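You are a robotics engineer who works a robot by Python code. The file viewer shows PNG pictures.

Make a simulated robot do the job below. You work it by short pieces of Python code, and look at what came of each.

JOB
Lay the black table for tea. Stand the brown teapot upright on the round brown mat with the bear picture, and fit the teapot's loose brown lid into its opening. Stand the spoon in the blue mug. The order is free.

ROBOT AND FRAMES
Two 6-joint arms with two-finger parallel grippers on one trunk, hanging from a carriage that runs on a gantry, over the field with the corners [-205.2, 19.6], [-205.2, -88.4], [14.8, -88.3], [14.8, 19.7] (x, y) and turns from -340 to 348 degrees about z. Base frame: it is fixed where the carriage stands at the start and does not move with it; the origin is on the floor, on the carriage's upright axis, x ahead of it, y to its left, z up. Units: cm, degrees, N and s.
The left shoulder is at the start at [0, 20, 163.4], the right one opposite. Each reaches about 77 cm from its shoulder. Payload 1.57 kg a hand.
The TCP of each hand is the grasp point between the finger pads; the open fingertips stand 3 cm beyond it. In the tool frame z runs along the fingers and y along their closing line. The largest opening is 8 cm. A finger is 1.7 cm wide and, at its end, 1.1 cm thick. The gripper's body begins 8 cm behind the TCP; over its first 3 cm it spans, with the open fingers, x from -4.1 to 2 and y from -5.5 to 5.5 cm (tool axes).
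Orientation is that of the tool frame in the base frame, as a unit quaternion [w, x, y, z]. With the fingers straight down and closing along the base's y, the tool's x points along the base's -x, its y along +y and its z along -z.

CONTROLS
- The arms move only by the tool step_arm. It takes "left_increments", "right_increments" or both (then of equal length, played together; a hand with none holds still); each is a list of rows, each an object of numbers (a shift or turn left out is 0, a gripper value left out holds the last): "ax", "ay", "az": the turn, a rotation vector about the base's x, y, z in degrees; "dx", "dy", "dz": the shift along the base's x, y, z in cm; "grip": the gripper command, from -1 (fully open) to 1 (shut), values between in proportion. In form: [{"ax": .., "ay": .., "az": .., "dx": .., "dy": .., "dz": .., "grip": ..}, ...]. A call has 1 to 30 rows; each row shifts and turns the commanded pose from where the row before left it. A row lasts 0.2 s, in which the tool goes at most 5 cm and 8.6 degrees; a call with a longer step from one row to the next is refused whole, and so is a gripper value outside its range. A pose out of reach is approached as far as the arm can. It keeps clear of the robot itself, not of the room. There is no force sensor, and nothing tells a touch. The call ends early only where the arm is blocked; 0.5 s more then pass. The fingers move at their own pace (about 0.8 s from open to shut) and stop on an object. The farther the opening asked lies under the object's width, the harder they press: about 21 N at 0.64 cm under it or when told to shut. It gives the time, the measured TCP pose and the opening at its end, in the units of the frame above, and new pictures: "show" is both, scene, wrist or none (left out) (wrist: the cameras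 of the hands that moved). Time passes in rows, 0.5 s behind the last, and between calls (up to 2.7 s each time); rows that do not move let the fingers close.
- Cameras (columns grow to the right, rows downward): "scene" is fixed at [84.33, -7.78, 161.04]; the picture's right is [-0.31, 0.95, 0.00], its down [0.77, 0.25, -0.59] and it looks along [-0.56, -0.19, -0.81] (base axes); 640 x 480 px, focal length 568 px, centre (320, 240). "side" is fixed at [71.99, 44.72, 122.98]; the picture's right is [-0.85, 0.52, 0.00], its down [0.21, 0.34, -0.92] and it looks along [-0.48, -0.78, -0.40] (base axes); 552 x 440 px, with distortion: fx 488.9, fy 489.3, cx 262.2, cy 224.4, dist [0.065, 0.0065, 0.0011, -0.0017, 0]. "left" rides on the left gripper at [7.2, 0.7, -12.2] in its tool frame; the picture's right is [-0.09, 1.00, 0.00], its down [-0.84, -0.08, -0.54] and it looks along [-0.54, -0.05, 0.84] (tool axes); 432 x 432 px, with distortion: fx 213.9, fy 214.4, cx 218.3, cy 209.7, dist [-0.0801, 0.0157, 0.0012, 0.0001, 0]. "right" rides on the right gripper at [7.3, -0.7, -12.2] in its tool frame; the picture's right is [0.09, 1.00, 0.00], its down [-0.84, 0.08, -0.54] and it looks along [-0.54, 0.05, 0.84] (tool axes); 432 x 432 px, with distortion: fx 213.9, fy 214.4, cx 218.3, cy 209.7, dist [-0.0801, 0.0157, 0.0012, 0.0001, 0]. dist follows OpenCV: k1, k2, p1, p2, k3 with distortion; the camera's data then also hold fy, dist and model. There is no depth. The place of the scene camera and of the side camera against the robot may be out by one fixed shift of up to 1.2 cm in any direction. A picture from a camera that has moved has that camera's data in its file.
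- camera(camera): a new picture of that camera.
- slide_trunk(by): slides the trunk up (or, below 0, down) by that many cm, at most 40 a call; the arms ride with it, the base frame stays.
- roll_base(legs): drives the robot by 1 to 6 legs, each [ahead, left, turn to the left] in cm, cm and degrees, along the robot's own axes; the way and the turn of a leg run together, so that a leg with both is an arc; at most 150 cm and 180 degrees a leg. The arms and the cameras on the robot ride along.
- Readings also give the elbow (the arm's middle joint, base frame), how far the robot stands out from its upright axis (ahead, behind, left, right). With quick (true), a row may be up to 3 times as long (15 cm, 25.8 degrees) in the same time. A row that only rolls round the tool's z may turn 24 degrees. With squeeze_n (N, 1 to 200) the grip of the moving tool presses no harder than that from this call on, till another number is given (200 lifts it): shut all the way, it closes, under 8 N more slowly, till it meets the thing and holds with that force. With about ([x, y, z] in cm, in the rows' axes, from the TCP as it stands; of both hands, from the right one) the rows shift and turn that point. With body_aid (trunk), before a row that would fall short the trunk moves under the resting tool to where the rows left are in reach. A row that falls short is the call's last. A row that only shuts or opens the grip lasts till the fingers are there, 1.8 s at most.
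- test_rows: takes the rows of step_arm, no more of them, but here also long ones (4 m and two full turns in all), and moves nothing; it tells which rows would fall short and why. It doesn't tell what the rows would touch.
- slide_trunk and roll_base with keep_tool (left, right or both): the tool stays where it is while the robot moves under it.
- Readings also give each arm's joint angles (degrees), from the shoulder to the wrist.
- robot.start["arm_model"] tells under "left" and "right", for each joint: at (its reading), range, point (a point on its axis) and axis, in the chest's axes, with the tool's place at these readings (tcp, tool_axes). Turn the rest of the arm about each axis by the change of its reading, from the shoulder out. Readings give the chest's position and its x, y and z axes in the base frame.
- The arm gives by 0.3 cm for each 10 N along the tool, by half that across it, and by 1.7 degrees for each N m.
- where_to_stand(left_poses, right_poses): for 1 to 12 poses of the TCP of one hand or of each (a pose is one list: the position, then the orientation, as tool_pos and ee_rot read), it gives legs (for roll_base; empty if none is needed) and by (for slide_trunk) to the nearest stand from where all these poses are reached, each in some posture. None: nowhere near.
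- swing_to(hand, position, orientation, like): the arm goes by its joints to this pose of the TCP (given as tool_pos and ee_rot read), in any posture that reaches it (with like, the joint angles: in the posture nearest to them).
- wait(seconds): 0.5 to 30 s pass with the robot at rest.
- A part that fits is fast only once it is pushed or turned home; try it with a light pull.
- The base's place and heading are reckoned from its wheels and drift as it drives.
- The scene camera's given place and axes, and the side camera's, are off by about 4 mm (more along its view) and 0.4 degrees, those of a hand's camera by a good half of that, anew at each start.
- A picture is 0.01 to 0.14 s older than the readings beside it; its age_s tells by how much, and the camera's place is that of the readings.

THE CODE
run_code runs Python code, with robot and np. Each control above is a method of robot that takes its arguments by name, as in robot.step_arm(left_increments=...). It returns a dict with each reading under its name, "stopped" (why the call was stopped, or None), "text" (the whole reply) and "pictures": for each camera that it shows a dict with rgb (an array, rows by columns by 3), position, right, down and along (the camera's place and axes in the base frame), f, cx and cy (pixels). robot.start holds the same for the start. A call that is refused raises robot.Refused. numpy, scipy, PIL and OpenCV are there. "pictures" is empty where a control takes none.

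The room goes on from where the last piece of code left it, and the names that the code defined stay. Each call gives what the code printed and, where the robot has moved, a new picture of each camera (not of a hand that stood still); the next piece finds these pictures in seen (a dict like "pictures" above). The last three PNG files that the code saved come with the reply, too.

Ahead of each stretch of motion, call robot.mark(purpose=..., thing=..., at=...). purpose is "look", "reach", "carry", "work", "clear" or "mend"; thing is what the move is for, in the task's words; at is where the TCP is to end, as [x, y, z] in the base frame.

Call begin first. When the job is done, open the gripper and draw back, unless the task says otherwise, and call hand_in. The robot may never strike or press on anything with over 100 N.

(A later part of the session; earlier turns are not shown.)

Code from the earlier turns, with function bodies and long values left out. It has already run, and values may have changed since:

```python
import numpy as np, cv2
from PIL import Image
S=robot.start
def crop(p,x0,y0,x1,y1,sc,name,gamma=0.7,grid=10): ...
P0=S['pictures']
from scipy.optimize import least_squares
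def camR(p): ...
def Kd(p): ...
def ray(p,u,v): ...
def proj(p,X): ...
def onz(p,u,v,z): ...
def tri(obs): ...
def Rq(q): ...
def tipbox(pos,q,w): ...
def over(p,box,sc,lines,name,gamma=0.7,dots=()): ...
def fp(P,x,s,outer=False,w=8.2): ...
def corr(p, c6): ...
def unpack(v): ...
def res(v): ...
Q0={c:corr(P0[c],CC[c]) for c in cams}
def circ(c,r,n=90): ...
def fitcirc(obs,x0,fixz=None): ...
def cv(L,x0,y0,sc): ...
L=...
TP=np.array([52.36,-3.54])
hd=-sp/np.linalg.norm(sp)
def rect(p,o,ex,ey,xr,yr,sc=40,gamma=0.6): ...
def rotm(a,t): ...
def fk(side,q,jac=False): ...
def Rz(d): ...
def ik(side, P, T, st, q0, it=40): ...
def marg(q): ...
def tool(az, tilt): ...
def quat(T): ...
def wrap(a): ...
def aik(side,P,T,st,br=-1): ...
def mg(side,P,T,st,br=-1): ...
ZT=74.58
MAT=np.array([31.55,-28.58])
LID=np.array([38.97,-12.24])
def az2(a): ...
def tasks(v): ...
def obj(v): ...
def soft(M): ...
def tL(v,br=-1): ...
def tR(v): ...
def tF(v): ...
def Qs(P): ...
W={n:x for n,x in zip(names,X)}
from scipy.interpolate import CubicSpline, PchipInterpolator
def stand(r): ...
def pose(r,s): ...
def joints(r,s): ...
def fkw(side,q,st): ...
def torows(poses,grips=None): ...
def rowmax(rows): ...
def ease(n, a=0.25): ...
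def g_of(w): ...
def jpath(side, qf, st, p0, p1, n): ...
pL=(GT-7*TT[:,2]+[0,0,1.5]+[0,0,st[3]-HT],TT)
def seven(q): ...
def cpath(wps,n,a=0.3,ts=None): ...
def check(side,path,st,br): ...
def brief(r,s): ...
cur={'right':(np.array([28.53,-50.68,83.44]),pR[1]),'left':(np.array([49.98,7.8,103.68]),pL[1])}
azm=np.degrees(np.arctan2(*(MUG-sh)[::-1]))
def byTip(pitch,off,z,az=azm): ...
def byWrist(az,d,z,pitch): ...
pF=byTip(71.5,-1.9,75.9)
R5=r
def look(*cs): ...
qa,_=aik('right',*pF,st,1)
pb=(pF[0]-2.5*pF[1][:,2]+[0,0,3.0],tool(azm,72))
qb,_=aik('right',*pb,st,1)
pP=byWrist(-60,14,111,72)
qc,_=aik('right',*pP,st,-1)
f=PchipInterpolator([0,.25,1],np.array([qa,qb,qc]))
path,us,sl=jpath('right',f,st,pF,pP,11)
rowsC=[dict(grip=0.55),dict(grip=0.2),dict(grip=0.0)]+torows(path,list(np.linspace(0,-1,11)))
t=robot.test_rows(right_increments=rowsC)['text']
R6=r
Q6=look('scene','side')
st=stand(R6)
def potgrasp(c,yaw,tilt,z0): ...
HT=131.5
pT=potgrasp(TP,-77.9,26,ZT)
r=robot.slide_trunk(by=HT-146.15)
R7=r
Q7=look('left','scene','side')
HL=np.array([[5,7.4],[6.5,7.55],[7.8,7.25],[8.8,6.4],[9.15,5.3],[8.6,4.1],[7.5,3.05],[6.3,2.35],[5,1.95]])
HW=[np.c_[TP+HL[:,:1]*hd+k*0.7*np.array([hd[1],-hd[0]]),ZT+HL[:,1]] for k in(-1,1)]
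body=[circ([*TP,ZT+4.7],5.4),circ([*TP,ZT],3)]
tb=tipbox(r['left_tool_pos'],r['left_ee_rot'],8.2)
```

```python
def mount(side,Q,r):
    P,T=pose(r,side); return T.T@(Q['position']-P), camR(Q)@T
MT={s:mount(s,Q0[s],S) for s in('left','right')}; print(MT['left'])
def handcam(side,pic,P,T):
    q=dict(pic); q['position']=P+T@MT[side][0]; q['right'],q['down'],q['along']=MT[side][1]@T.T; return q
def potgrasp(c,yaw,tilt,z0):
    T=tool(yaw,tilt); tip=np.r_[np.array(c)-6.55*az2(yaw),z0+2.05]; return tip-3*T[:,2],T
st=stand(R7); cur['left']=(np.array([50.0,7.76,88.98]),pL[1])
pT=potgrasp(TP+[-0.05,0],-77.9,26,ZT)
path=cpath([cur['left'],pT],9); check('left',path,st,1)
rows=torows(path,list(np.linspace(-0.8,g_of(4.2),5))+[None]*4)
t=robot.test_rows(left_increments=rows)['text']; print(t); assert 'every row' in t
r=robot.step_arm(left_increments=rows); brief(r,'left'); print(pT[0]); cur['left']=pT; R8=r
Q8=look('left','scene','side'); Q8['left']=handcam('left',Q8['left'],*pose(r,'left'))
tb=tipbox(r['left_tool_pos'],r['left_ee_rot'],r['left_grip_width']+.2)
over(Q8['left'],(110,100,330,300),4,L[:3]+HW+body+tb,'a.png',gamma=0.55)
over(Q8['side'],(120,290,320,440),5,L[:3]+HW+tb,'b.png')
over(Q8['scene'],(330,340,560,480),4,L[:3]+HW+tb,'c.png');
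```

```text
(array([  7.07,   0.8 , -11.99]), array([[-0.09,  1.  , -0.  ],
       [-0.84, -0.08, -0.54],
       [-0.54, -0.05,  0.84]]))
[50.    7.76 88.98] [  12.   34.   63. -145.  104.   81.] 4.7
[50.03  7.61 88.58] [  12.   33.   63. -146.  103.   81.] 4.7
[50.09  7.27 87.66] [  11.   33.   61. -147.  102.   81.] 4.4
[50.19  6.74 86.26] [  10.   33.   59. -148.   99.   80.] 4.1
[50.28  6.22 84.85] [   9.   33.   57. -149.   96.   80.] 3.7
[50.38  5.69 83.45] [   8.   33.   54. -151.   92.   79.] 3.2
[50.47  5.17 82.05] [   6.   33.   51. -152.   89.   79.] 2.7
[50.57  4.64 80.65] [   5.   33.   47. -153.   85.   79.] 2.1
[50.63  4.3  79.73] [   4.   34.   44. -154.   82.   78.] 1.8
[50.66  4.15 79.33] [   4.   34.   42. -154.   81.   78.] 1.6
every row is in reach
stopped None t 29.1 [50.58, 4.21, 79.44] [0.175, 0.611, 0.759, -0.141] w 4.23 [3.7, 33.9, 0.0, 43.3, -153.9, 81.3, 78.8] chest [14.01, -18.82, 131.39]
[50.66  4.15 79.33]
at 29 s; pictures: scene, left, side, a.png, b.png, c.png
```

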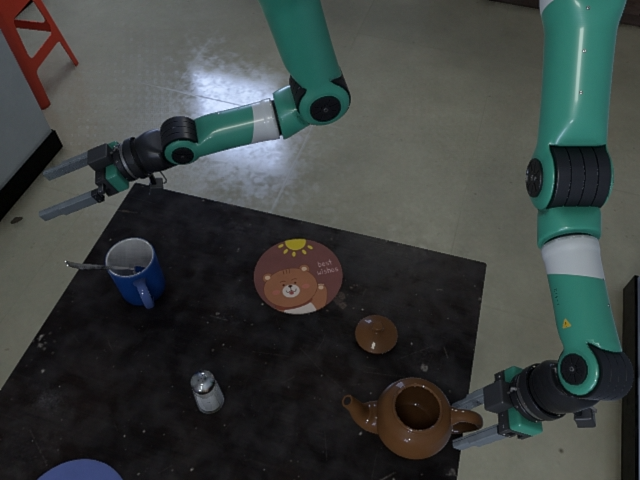

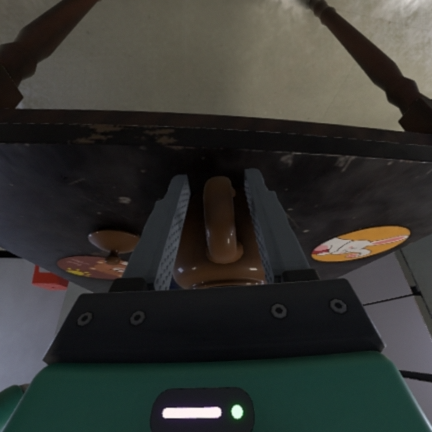

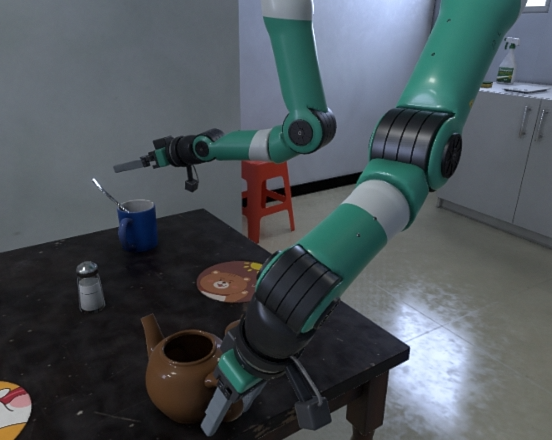

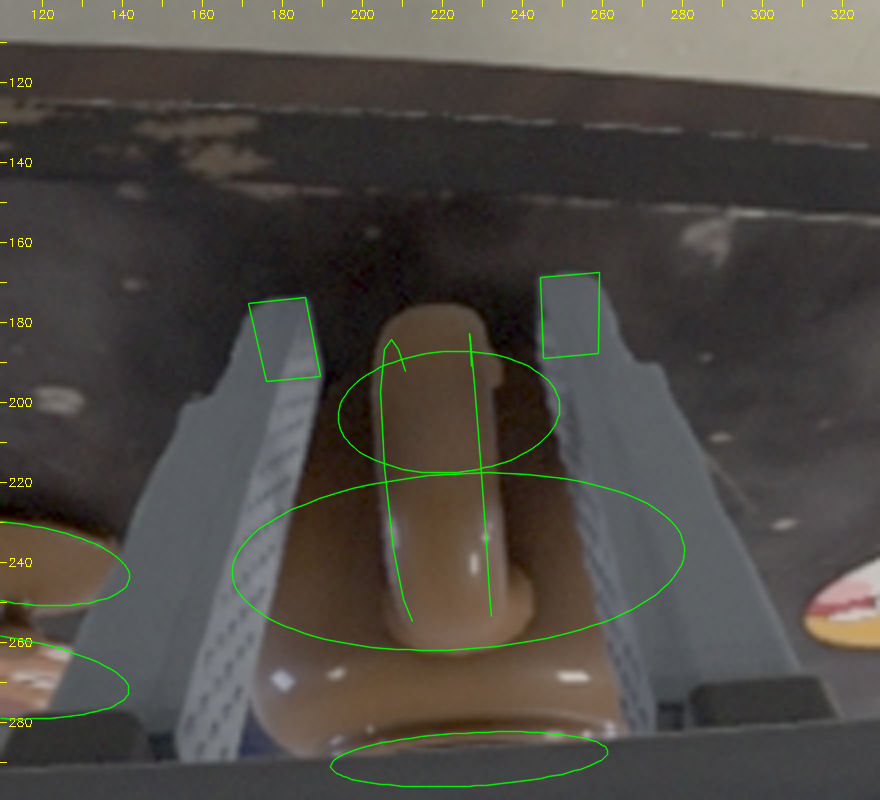

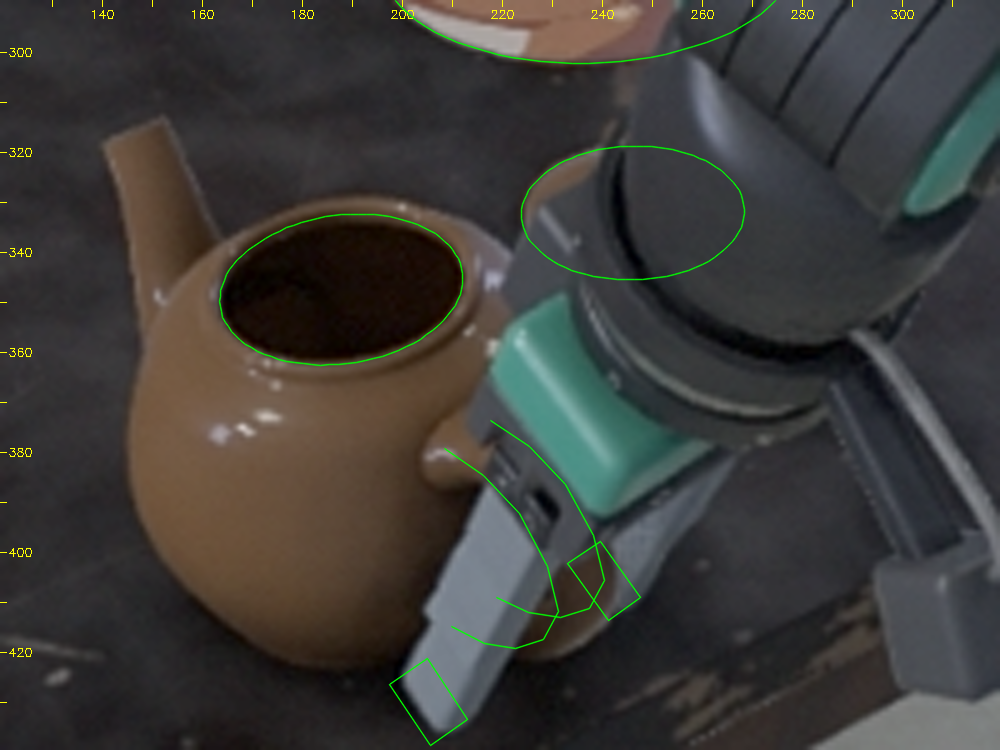

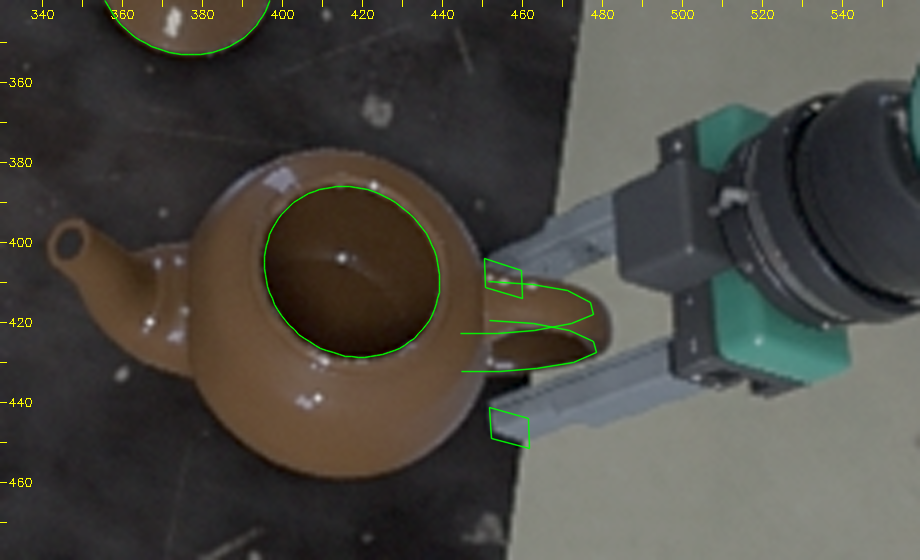

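```python
T=pT[1]; d=0.15*T[:,1]+0.12*T[:,2]; pT2=(pT[0]+d,T)
r=robot.step_arm(left_increments=[dict(dx=float(d[0]),dy=float(d[1]),dz=float(d[2]),grip=0.3),dict(grip=0.5),dict(grip=1.0)],show='wrist'); brief(r,'left'); cur['left']=pT2; R9=r
a=crop(r['pictures']['left'],150,140,290,300,5,'a.png',gamma=0.55)
if 1.2<r['left_grip_width']<2.3:
    pPut=potgrasp(MAT,-100,26,74.81)
    robot.mark(purpose='carry',thing='brown teapot',at=pPut[0].round(1).tolist())
    pU=(pT2[0]+[0,0,4.0],T)
    r=robot.step_arm(left_increments=torows(cpath([pT2,pU],6,a=0.4))); brief(r,'left'); cur['left']=pU; R10=r
    Q10=look('left','scene','side')
    b=crop(Q10['left'],150,140,290,300,5,'a.png',gamma=0.55); Image.fromarray(np.hstack([a,b])).save('a.png')
    Lu=[x+[0,0,4] for x in [L[1]]+HW+body]
    over(Q10['side'],(120,260,320,440),5,Lu,'b.png',dots=[W['spout']+[0,0,4]])
    over(Q10['scene'],(330,340,560,480),4,Lu,'c.png',dots=[W['spout']+[0,0,4]]);
```

```text
stopped None t 30.2 [50.78, 4.35, 79.27] [0.176, 0.611, 0.759, -0.141] w 1.7 [3.7, 34.7, 0.0, 41.5, -153.8, 80.4, 78.3] chest [13.99, -18.81, 131.39]
stopped None t 32.0 [50.75, 4.14, 83.25] [0.174, 0.611, 0.759, -0.141] w 1.71 [3.4, 31.2, 0.0, 57.7, -154.3, 91.7, 84.1] chest [13.99, -18.84, 131.39]
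at 32 s; pictures: scene, left, side, a.png, b.png, c.png
```

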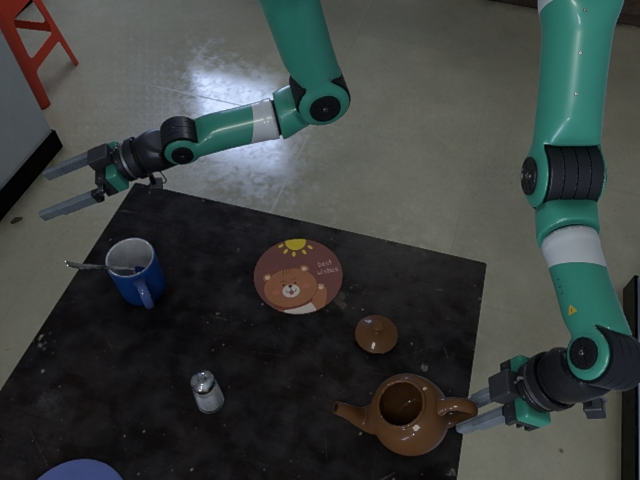

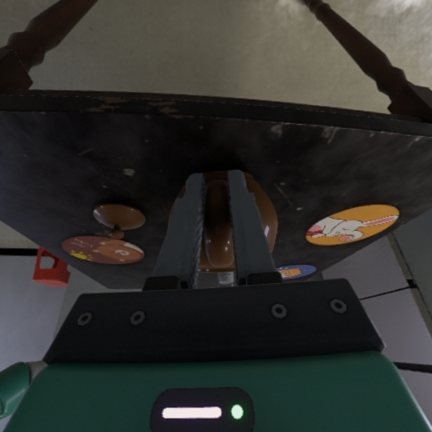

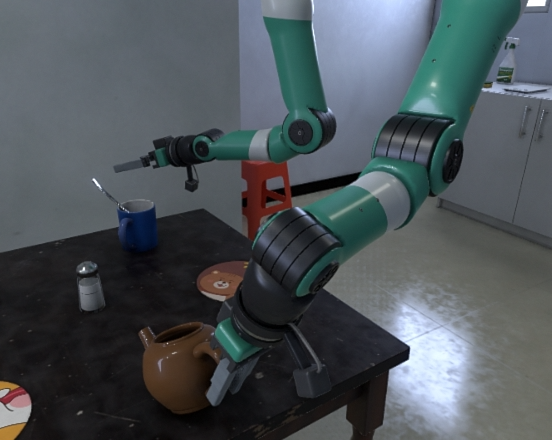

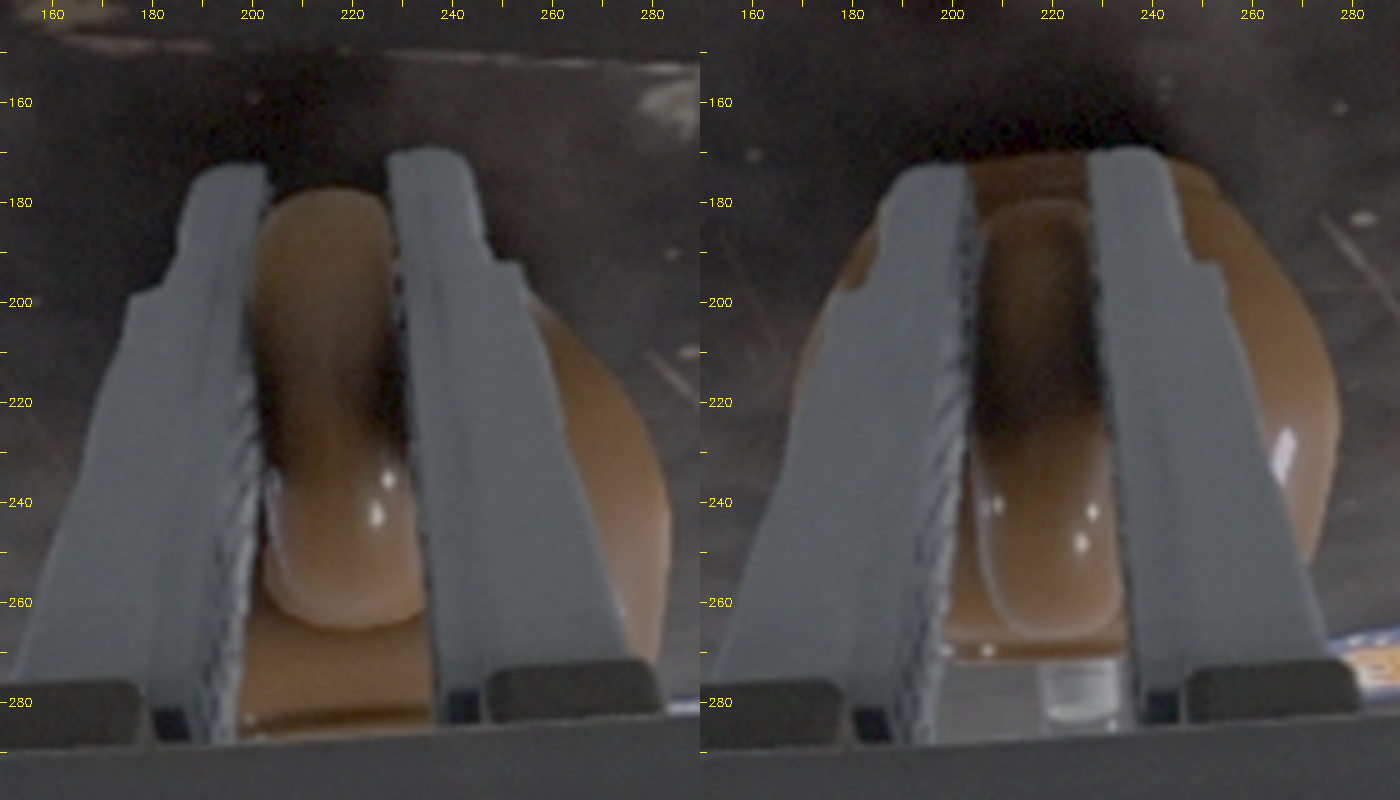

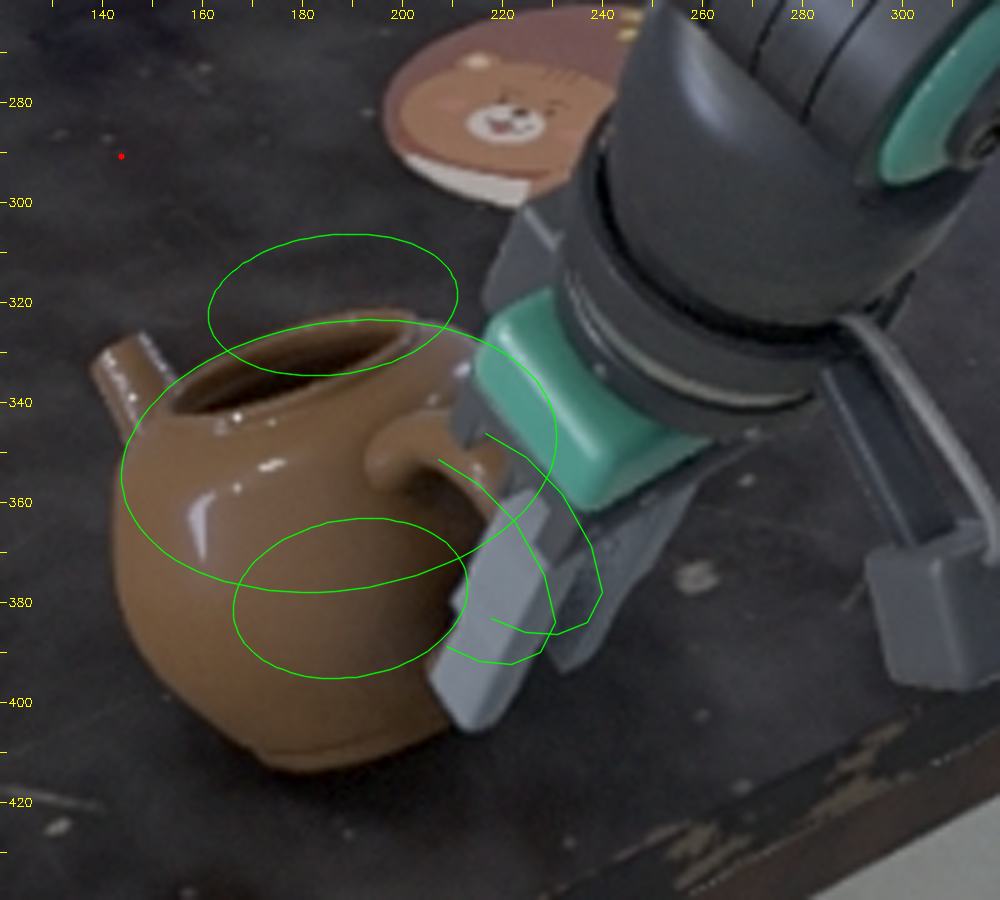

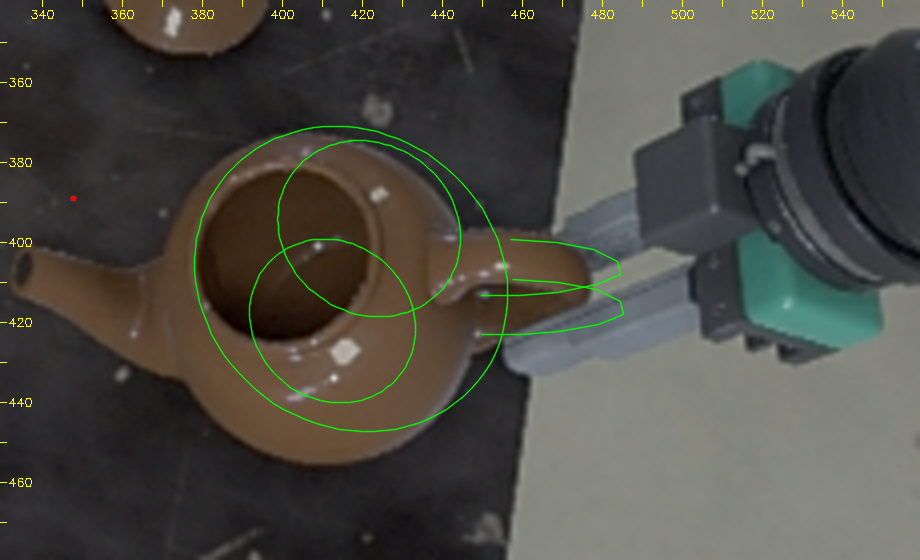

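```python
spt,e=tri([(Q10['scene'],*cv([(23,270)],330,340,4)[0]),(Q10['side'],*cv([(116,350)],120,260,5)[0])]); print(spt,e)
def circ3(c,n,r,k=720):
    n=np.array(n)/np.linalg.norm(n);a=np.cross(n,[1,0,0]);a/=np.linalg.norm(a);b=np.cross(n,a);t=np.linspace(0,2*np.pi,k)
    return np.array(c)+r*(np.outer(np.cos(t),a)+np.outer(np.sin(t),b))
def cres(p,C,Lp):
    uv=proj(p,C);out=[]
    for q in Lp:
        d=np.linalg.norm(uv-q,axis=1); i=d.argmin(); t=uv[(i+1)%719]-uv[(i-1)%719]; t/=np.linalg.norm(t)
        out.append(t[0]*(q[1]-uv[i,1])-t[1]*(q[0]-uv[i,0]))
    return out
o1=cv([(198,258),(371,250),(280,169),(275,341),(222,195),(345,192),(345,312),(222,318)],330,340,4)
o2=cv([(170,408),(405,326),(290,346),(300,388),(220,372),(220,410),(360,362),(360,327)],120,260,5)
def rr(v):
    n=[v[3],v[4],1]; C=circ3(v[:3],n,3.02); return np.r_[cres(Q10['scene'],C,o1),cres(Q10['side'],C,o2)]
s=least_squares(rr,[53,-6,84,0.05,-0.35],diff_step=1e-4); print(s.x,s.cost,np.degrees(np.arctan(np.hypot(*s.x[3:]))))
rz=lambda X:np.array([(X[:2]-TP)@hd,X[2]-ZT])
a0,b0=rz(np.r_[TP,83.54]),rz(W['spout']);a1,b1=rz(s.x[:3]),rz(spt); print(a0,b0,a1,b1,'lateral',(s.x[:2]-TP)@[hd[1],-hd[0]],(spt[:2]-TP)@[hd[1],-hd[0]])
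ang=np.arctan2(*(a1-b1)[::-1])-np.arctan2(*(a0-b0)[::-1]); print('tilt',np.degrees(ang))
R2d=np.array([[np.cos(ang),-np.sin(ang)],[np.sin(ang),np.cos(ang)]]); t2=(a1+b1)/2-R2d@(a0+b0)/2
print('base edge',R2d@[-3.2,0]+t2,'pivot in pot frame',np.linalg.solve(np.eye(2)-R2d,t2-[0,3.95]))
crop(Q10['side'],130,310,250,425,9,'a.png',gamma=0.55);crop(P0['side'],190,355,255,430,14,'b.png',gamma=0.55);crop(Q7['left'],170,100,275,220,9,'c.png',gamma=0.5);
```

```text
[ 54.71 -14.62  80.32] [0.01, 0.01]
[52.78 -5.98 84.28  0.08 -0.49] 3.7065366214316784 26.326852546793393
[0.   8.96] [-9.83  8.82] [-2.47  9.7 ] [-11.33   5.74] lateral -0.10379562238612976 -0.02049623749426102
tilt 23.230074669980503
base edge [-1.82  0.23] pivot in pot frame [6.55 1.5 ]
at 32 s; pictures: a.png, b.png, c.png
```

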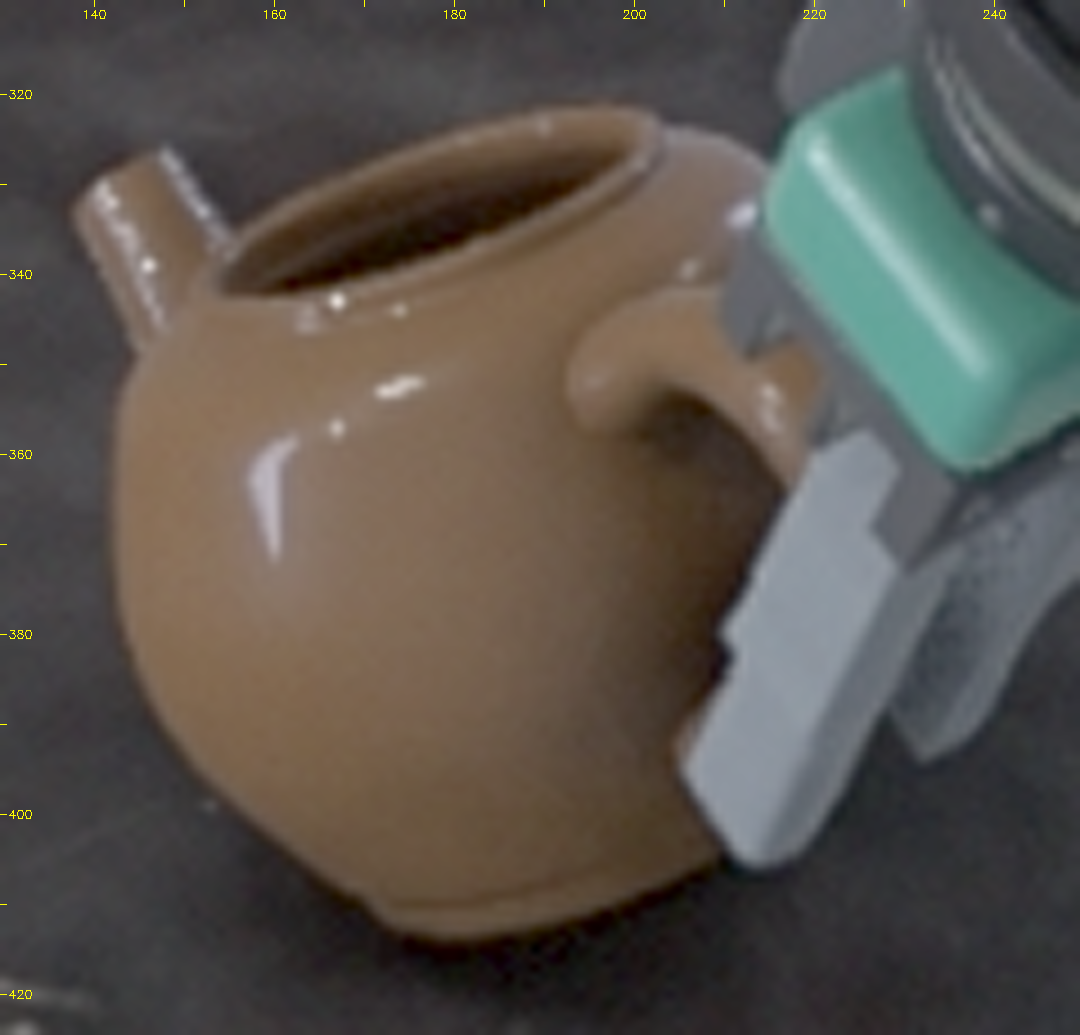

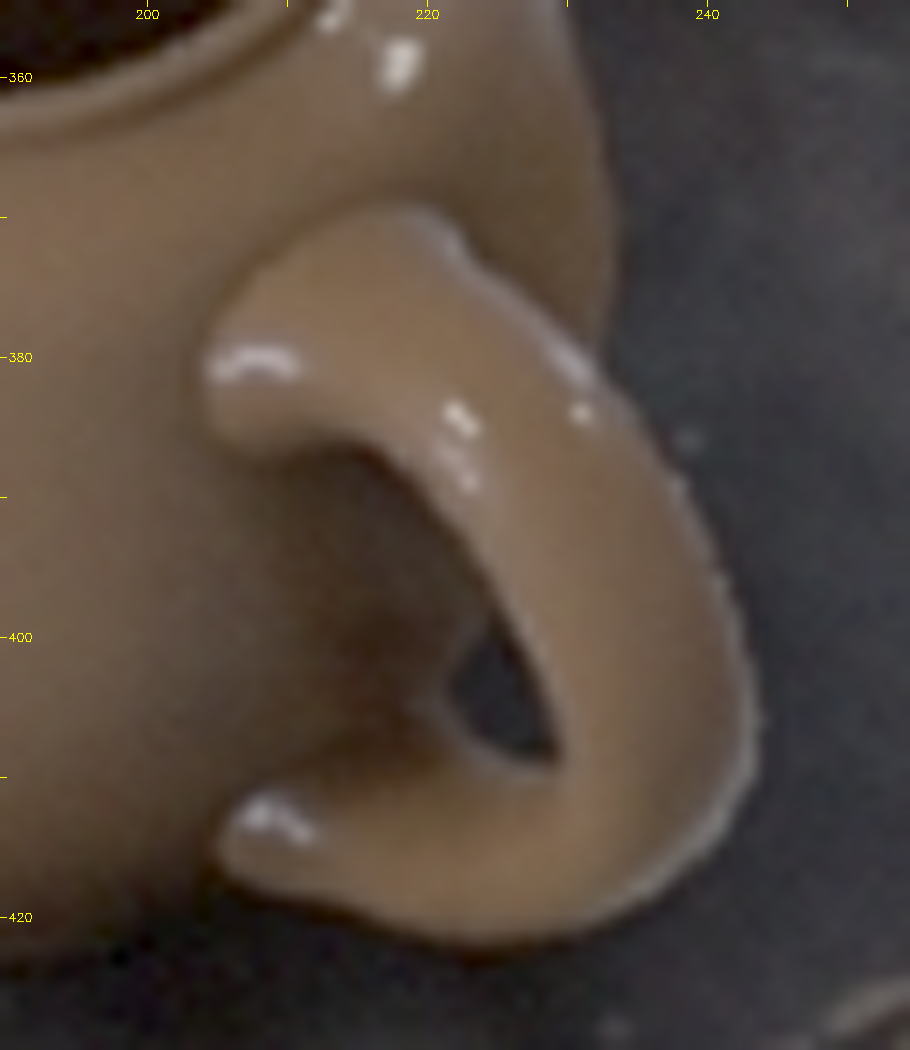

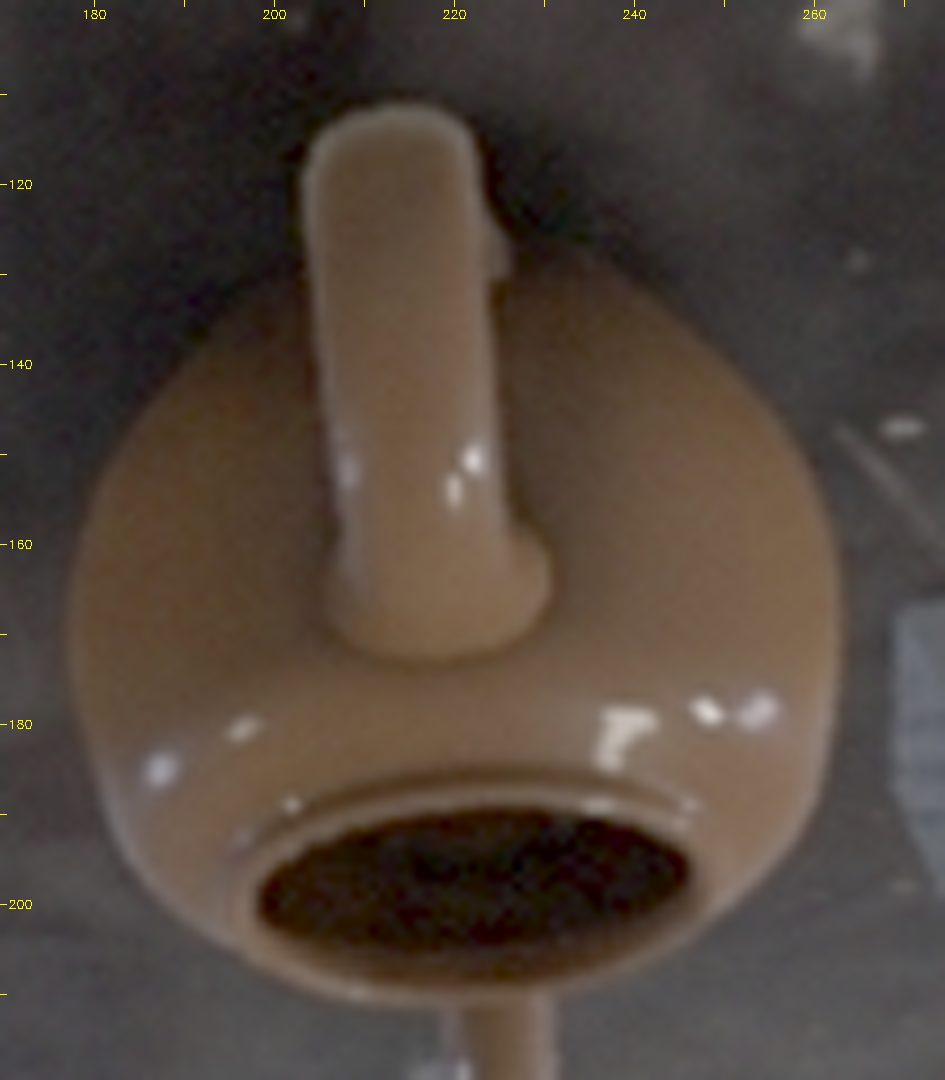

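```python
robot.mark(purpose='mend',thing='brown teapot',at=pT2[0].round(1).tolist())
pD=(pT2[0]+[0,0,0.05],pT2[1])
rows=torows(cpath([pU,pD],8,a=0.4))+[dict(),dict(grip=0.45),dict(grip=g_of(3.2)),dict()]
r=robot.step_arm(left_increments=rows); brief(r,'left'); cur['left']=pD; R11=r
Q11=look('left','scene','side'); Q11['left']=handcam('left',Q11['left'],*pose(r,'left'))
tb=tipbox(r['left_tool_pos'],r['left_ee_rot'],r['left_grip_width']+.2)
over(Q11['left'],(110,100,330,300),4,HW+tb,'a.png',gamma=0.55)
over(Q11['side'],(120,290,290,435),6,L[1:2]+HW+tb,'b.png',dots=[W['spout']])
over(Q11['scene'],(330,350,500,470),6,L[1:2]+HW+tb,'c.png',dots=[W['spout']]);
```

```text
stopped None t 35.0 [50.76, 4.29, 79.32] [0.174, 0.611, 0.759, -0.142] w 3.22 [3.5, 34.9, 0.0, 41.1, -153.9, 80.2, 78.4] chest [14.0, -18.81, 131.39]
at 35 s; pictures: scene, left, side, a.png, b.png, c.png
```

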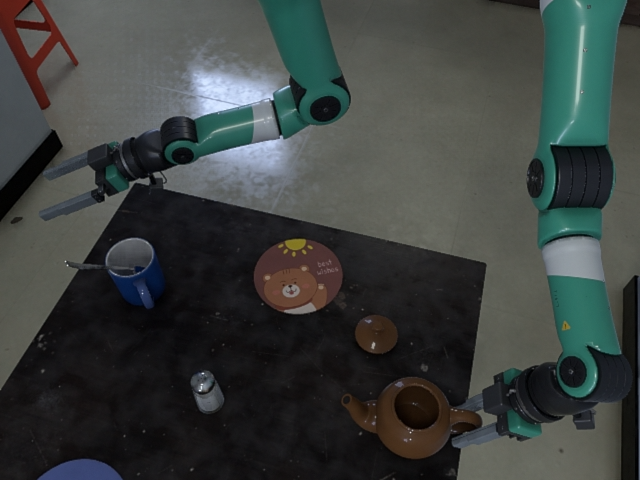

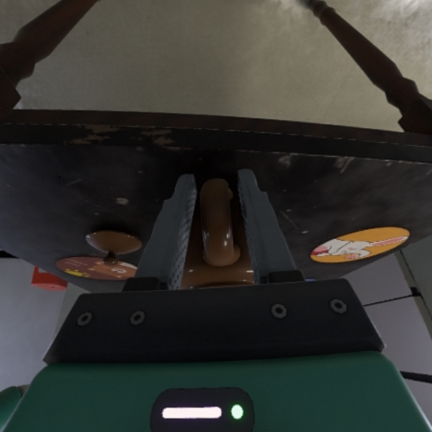

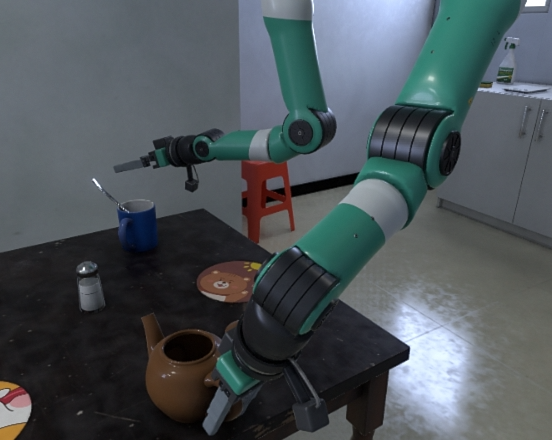

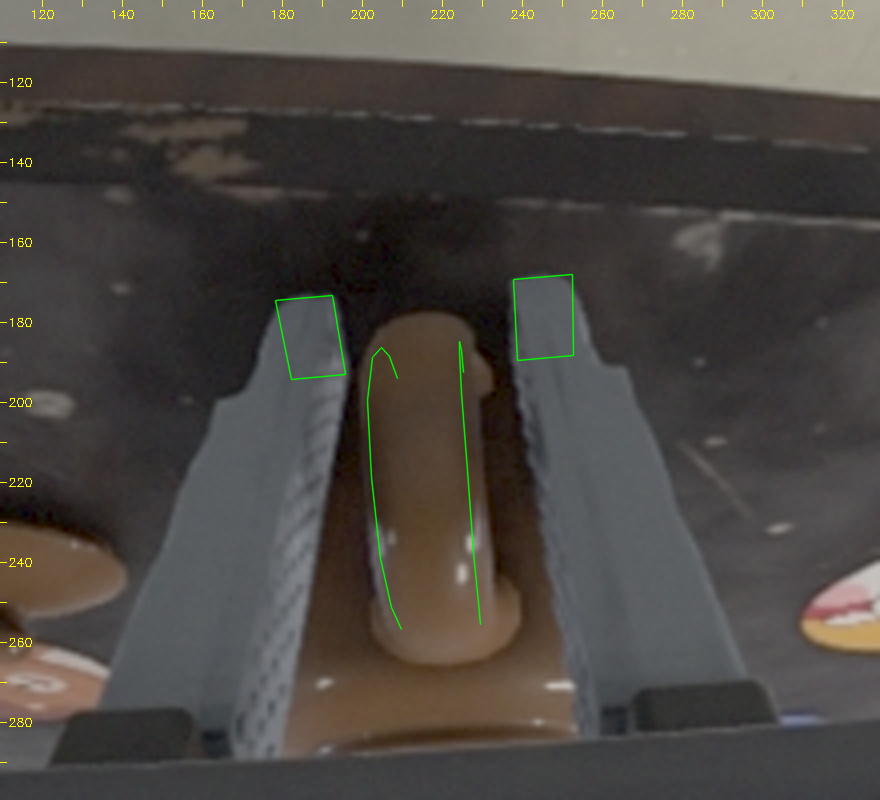

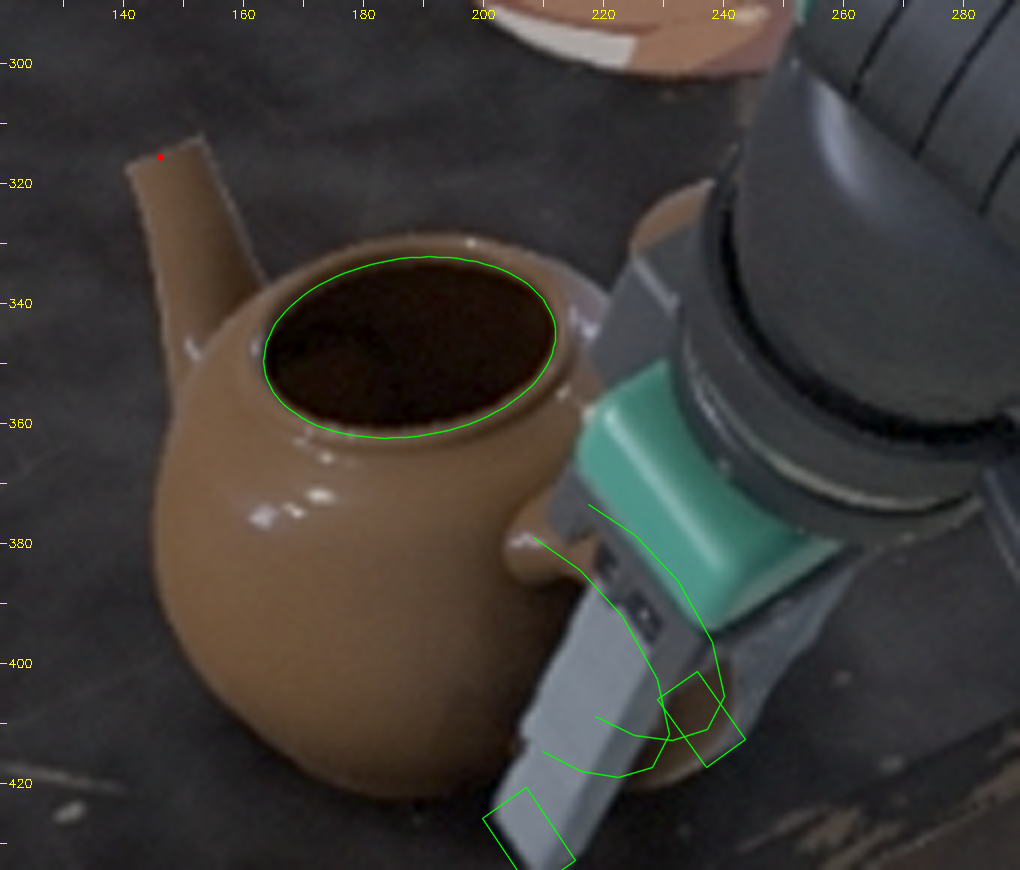

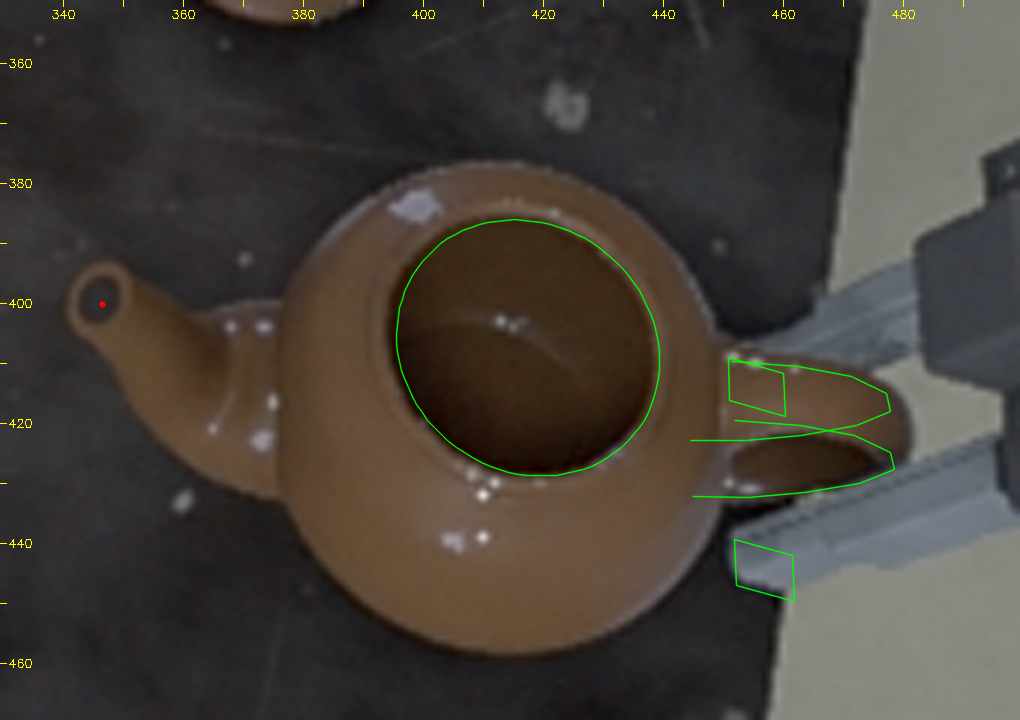

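```python
from scipy.ndimage import binary_fill_holes, map_coordinates
def brown(p):
    im=cv2.resize(p['rgb'],None,fx=4,fy=4,interpolation=cv2.INTER_CUBIC).astype(float); return (im[...,0]-im[...,2])/(im.sum(2)+20)
def ell(v,z): return v[0]*np.sqrt(np.clip(1-((z-v[1])/v[2])**2,0,1))
sil={'side':cv([(153,535),(157,595),(185,660),(225,708),(685,490),(672,410),(645,340),(600,285),(172,420),(205,350)],120,290,6),
 'scene':cv([(281,680),(300,590),(400,483),(500,463),(620,495),(700,585),(715,810),(640,912),(530,957),(400,925),(300,820)],330,300,6)}
def sres(p,c,v,Lp):
    zs=np.linspace(0.4,8.6,42); pts_=np.vstack([proj(p,circ([c[0],c[1],ZT+z],ell(v,z),180)) for z in zs]).astype(np.float32)
    h=cv2.convexHull(pts_); return [cv2.pointPolygonTest(h,(float(q[0]),float(q[1])),True) for q in Lp]
s=least_squares(lambda v:np.r_[sres(Q0['side'],v[3:],v,sil['side']),sres(Q0['scene'],v[3:],v,sil['scene'])],[5.5,4.6,5.2,*TP],diff_step=3e-3); print(s.x,s.fun); BV=s.x[:3]
print([(z,round(float(ell(BV,z)),2)) for z in (1,2,3,3.5,4,4.5,5,6,7,8)])
Lb=[circ([*s.x[3:],ZT+z],ell(BV,z)) for z in np.arange(0.5,8.6,1)]
over(Q0['side'],(130,310,260,435),7,Lb,'a.png',gamma=0.55)
over(handcam('left',Q7['left'],*pose(R7,'left')),(160,100,280,230),7,Lb,'b.png',gamma=0.5);
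```

```text
[ 5.55  4.84  6.22 52.29 -3.56] [-0.51 -1.19 -0.43  0.85 -0.66 -0.36 -0.65 -0.18  0.11  0.29  1.5   0.6  -0.25  0.16 -0.3   0.8   1.32  0.4  -0.66 -0.33 -0.19]
[(1, 4.37), (2, 4.94), (3, 5.3), (3.5, 5.42), (4, 5.5), (4.5, 5.54), (5, 5.55), (6, 5.45), (7, 5.2), (8, 4.78)]
at 35 s; pictures: a.png, b.png
```

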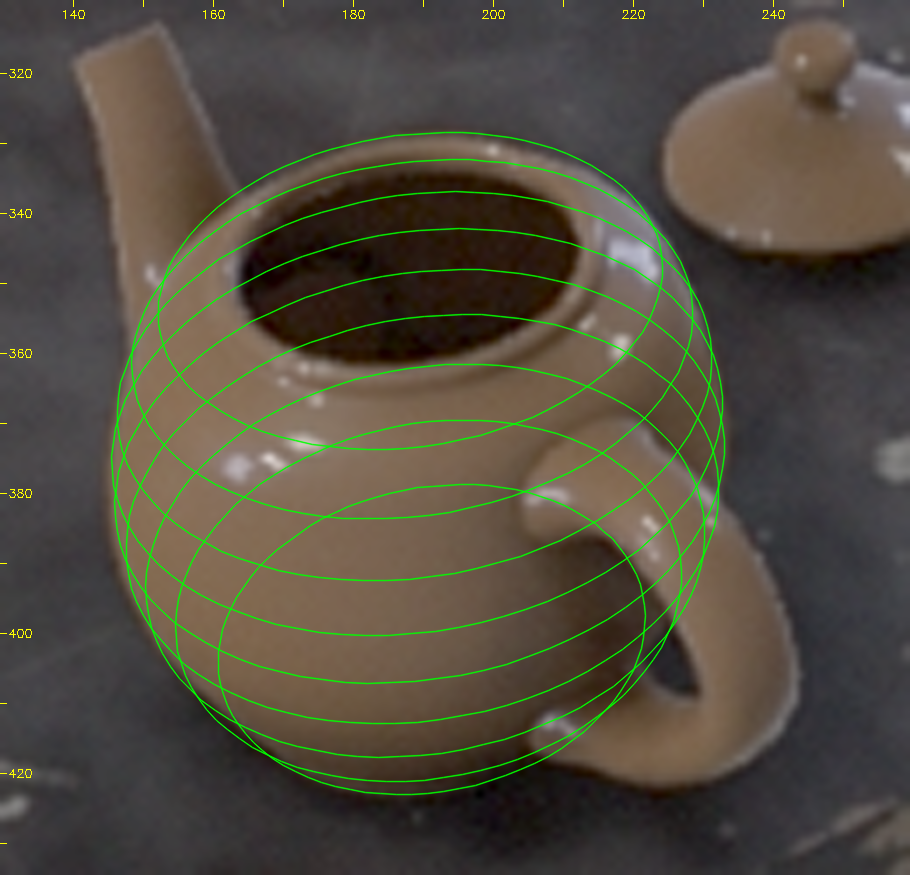

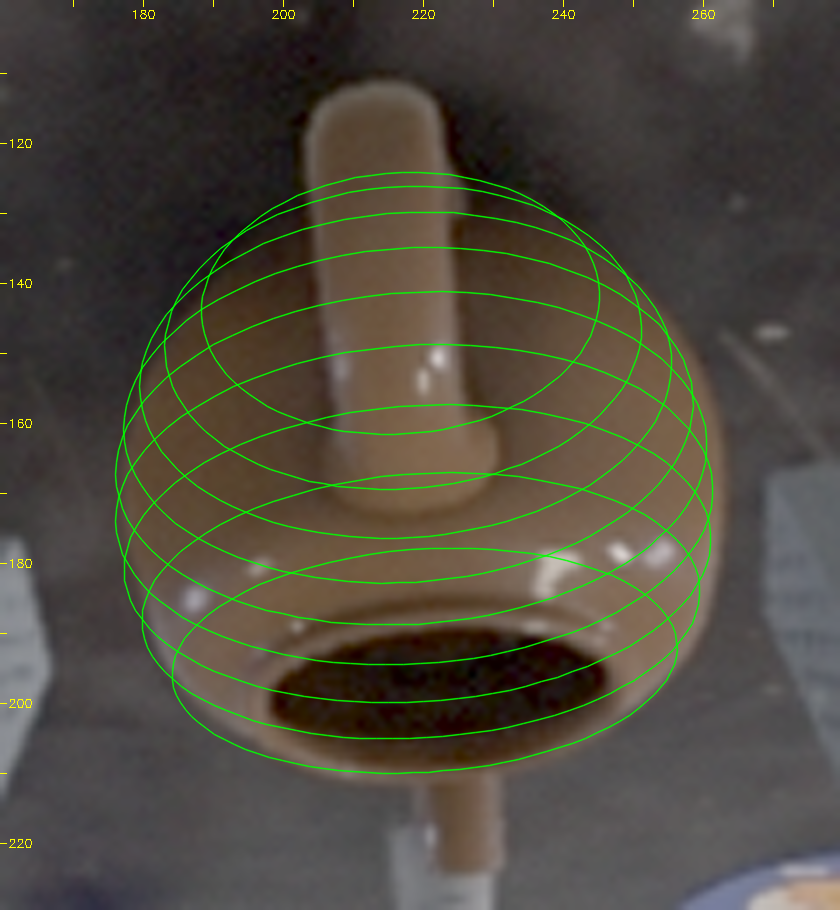

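```python
TP2=np.array([52.27,-3.64]); YAW=-78.3; st=stand(R11)
def potgrasp(c,yaw,tilt,z0):
    T=tool(yaw,tilt); tip=np.r_[np.array(c)-6.17*az2(yaw),z0+3.85]; return tip-3*T[:,2],T
pT3=potgrasp(TP2+0.12*az2(YAW+90),YAW,22,ZT); print(pT3[0],(pT3[0]-pD[0])@pD[1])
path=cpath([pD,pT3],4,a=0.4); check('left',path,st,1)
for yaw in(-95,-105,-115): print(yaw,aik('left',*potgrasp(MAT,yaw,22,74.81),st,1),aik('left',potgrasp(MAT,yaw,22,74.81)[0]+[0,0,7],tool(yaw,22),st,1))
rows=torows(path)+[dict(),dict(grip=0.48),dict(grip=1.0)]
pU=(pT3[0]+[0,0,2.5],pT3[1]); up=torows(cpath([pT3,pU],5,a=0.4))
t=robot.test_rows(left_increments=rows+up)['text']; print(t); assert 'every row' in t
robot.mark(purpose='mend',thing='brown teapot',at=pT3[0].round(1).tolist())
r=robot.step_arm(left_increments=rows,show='both'); brief(r,'left'); cur['left']=pT3; R12=r
a=crop(r['pictures']['left'],150,140,290,300,5,'a.png',gamma=0.55)
if 1.2<r['left_grip_width']<2.3:
    robot.mark(purpose='carry',thing='brown teapot',at=potgrasp(MAT,-105,22,74.81)[0].round(1).tolist())
    r=robot.step_arm(left_increments=up); brief(r,'left'); cur['left']=pU; R13=r
    Q13=look('left','scene','side')
    b=crop(Q13['left'],150,140,290,300,5,'a.png',gamma=0.55); Image.fromarray(np.hstack([a,b])).save('a.png')
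    dz=np.r_[TP2-TP,2.5]; Lu=[x+dz for x in [L[1]]+HW+body[1:]]
    over(Q13['side'],(120,280,300,440),5,Lu,'b.png',dots=[W['spout']+dz])
    over(Q13['scene'],(330,340,560,480),4,Lu,'c.png',dots=[W['spout']+dz]);
```

```text
[50.91  3.53 81.21] [-1.4  -0.04 -1.48]
[50.82  4.13 79.27] [   4.   35.   41. -154.   80.   78.] 1.4
[50.83  4.04 79.55] [   3.   34.   43. -154.   81.   79.] 1.7
[50.86  3.83 80.24] [   2.   33.   48. -156.   84.   82.] 2.3
[50.9   3.61 80.93] [   1.   32.   52. -157.   86.   84.] 2.9
[50.91  3.53 81.21] [   1.   32.   54. -158.   87.   85.] 3.1
-95 (array([ -44.01,    0.9 ,   99.96, -160.  ,   91.39,  116.28]), np.float64(14.169654352428886)) (array([ -44.01,    3.45,  114.19, -159.04,  107.13,  122.21]), np.float64(18.923944080304537))
-105 (array([ -42.31,    5.83,   93.97, -158.47,   94.5 ,  105.12]), np.float64(12.337735165572305)) (array([ -42.31,    8.11,  108.21, -157.12,  109.81,  111.49]), np.float64(16.85817931417771))
-115 (array([ -41.69,   11.1 ,   86.97, -157.85,   96.81,   94.7 ]), np.float64(10.340307636385099)) (array([ -41.69,   12.99,  101.42, -156.2 ,  111.87,  101.26]), np.float64(14.632008183939078))
every row is in reach
stopped None t 37.2 [50.97, 3.66, 81.26] [0.148, 0.621, 0.76, -0.12] w 1.72 [0.8, 31.6, 0.0, 53.5, -158.0, 86.8, 84.4] chest [14.0, -18.81, 131.39]
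stopped None t 38.8 [50.83, 3.64, 83.71] [0.147, 0.622, 0.76, -0.118] w 1.71 [0.7, 30.2, 0.0, 62.4, -158.4, 93.7, 87.1] chest [13.97, -18.83, 131.39]
at 39 s; pictures: scene, left, side, a.png, b.png, c.png
```

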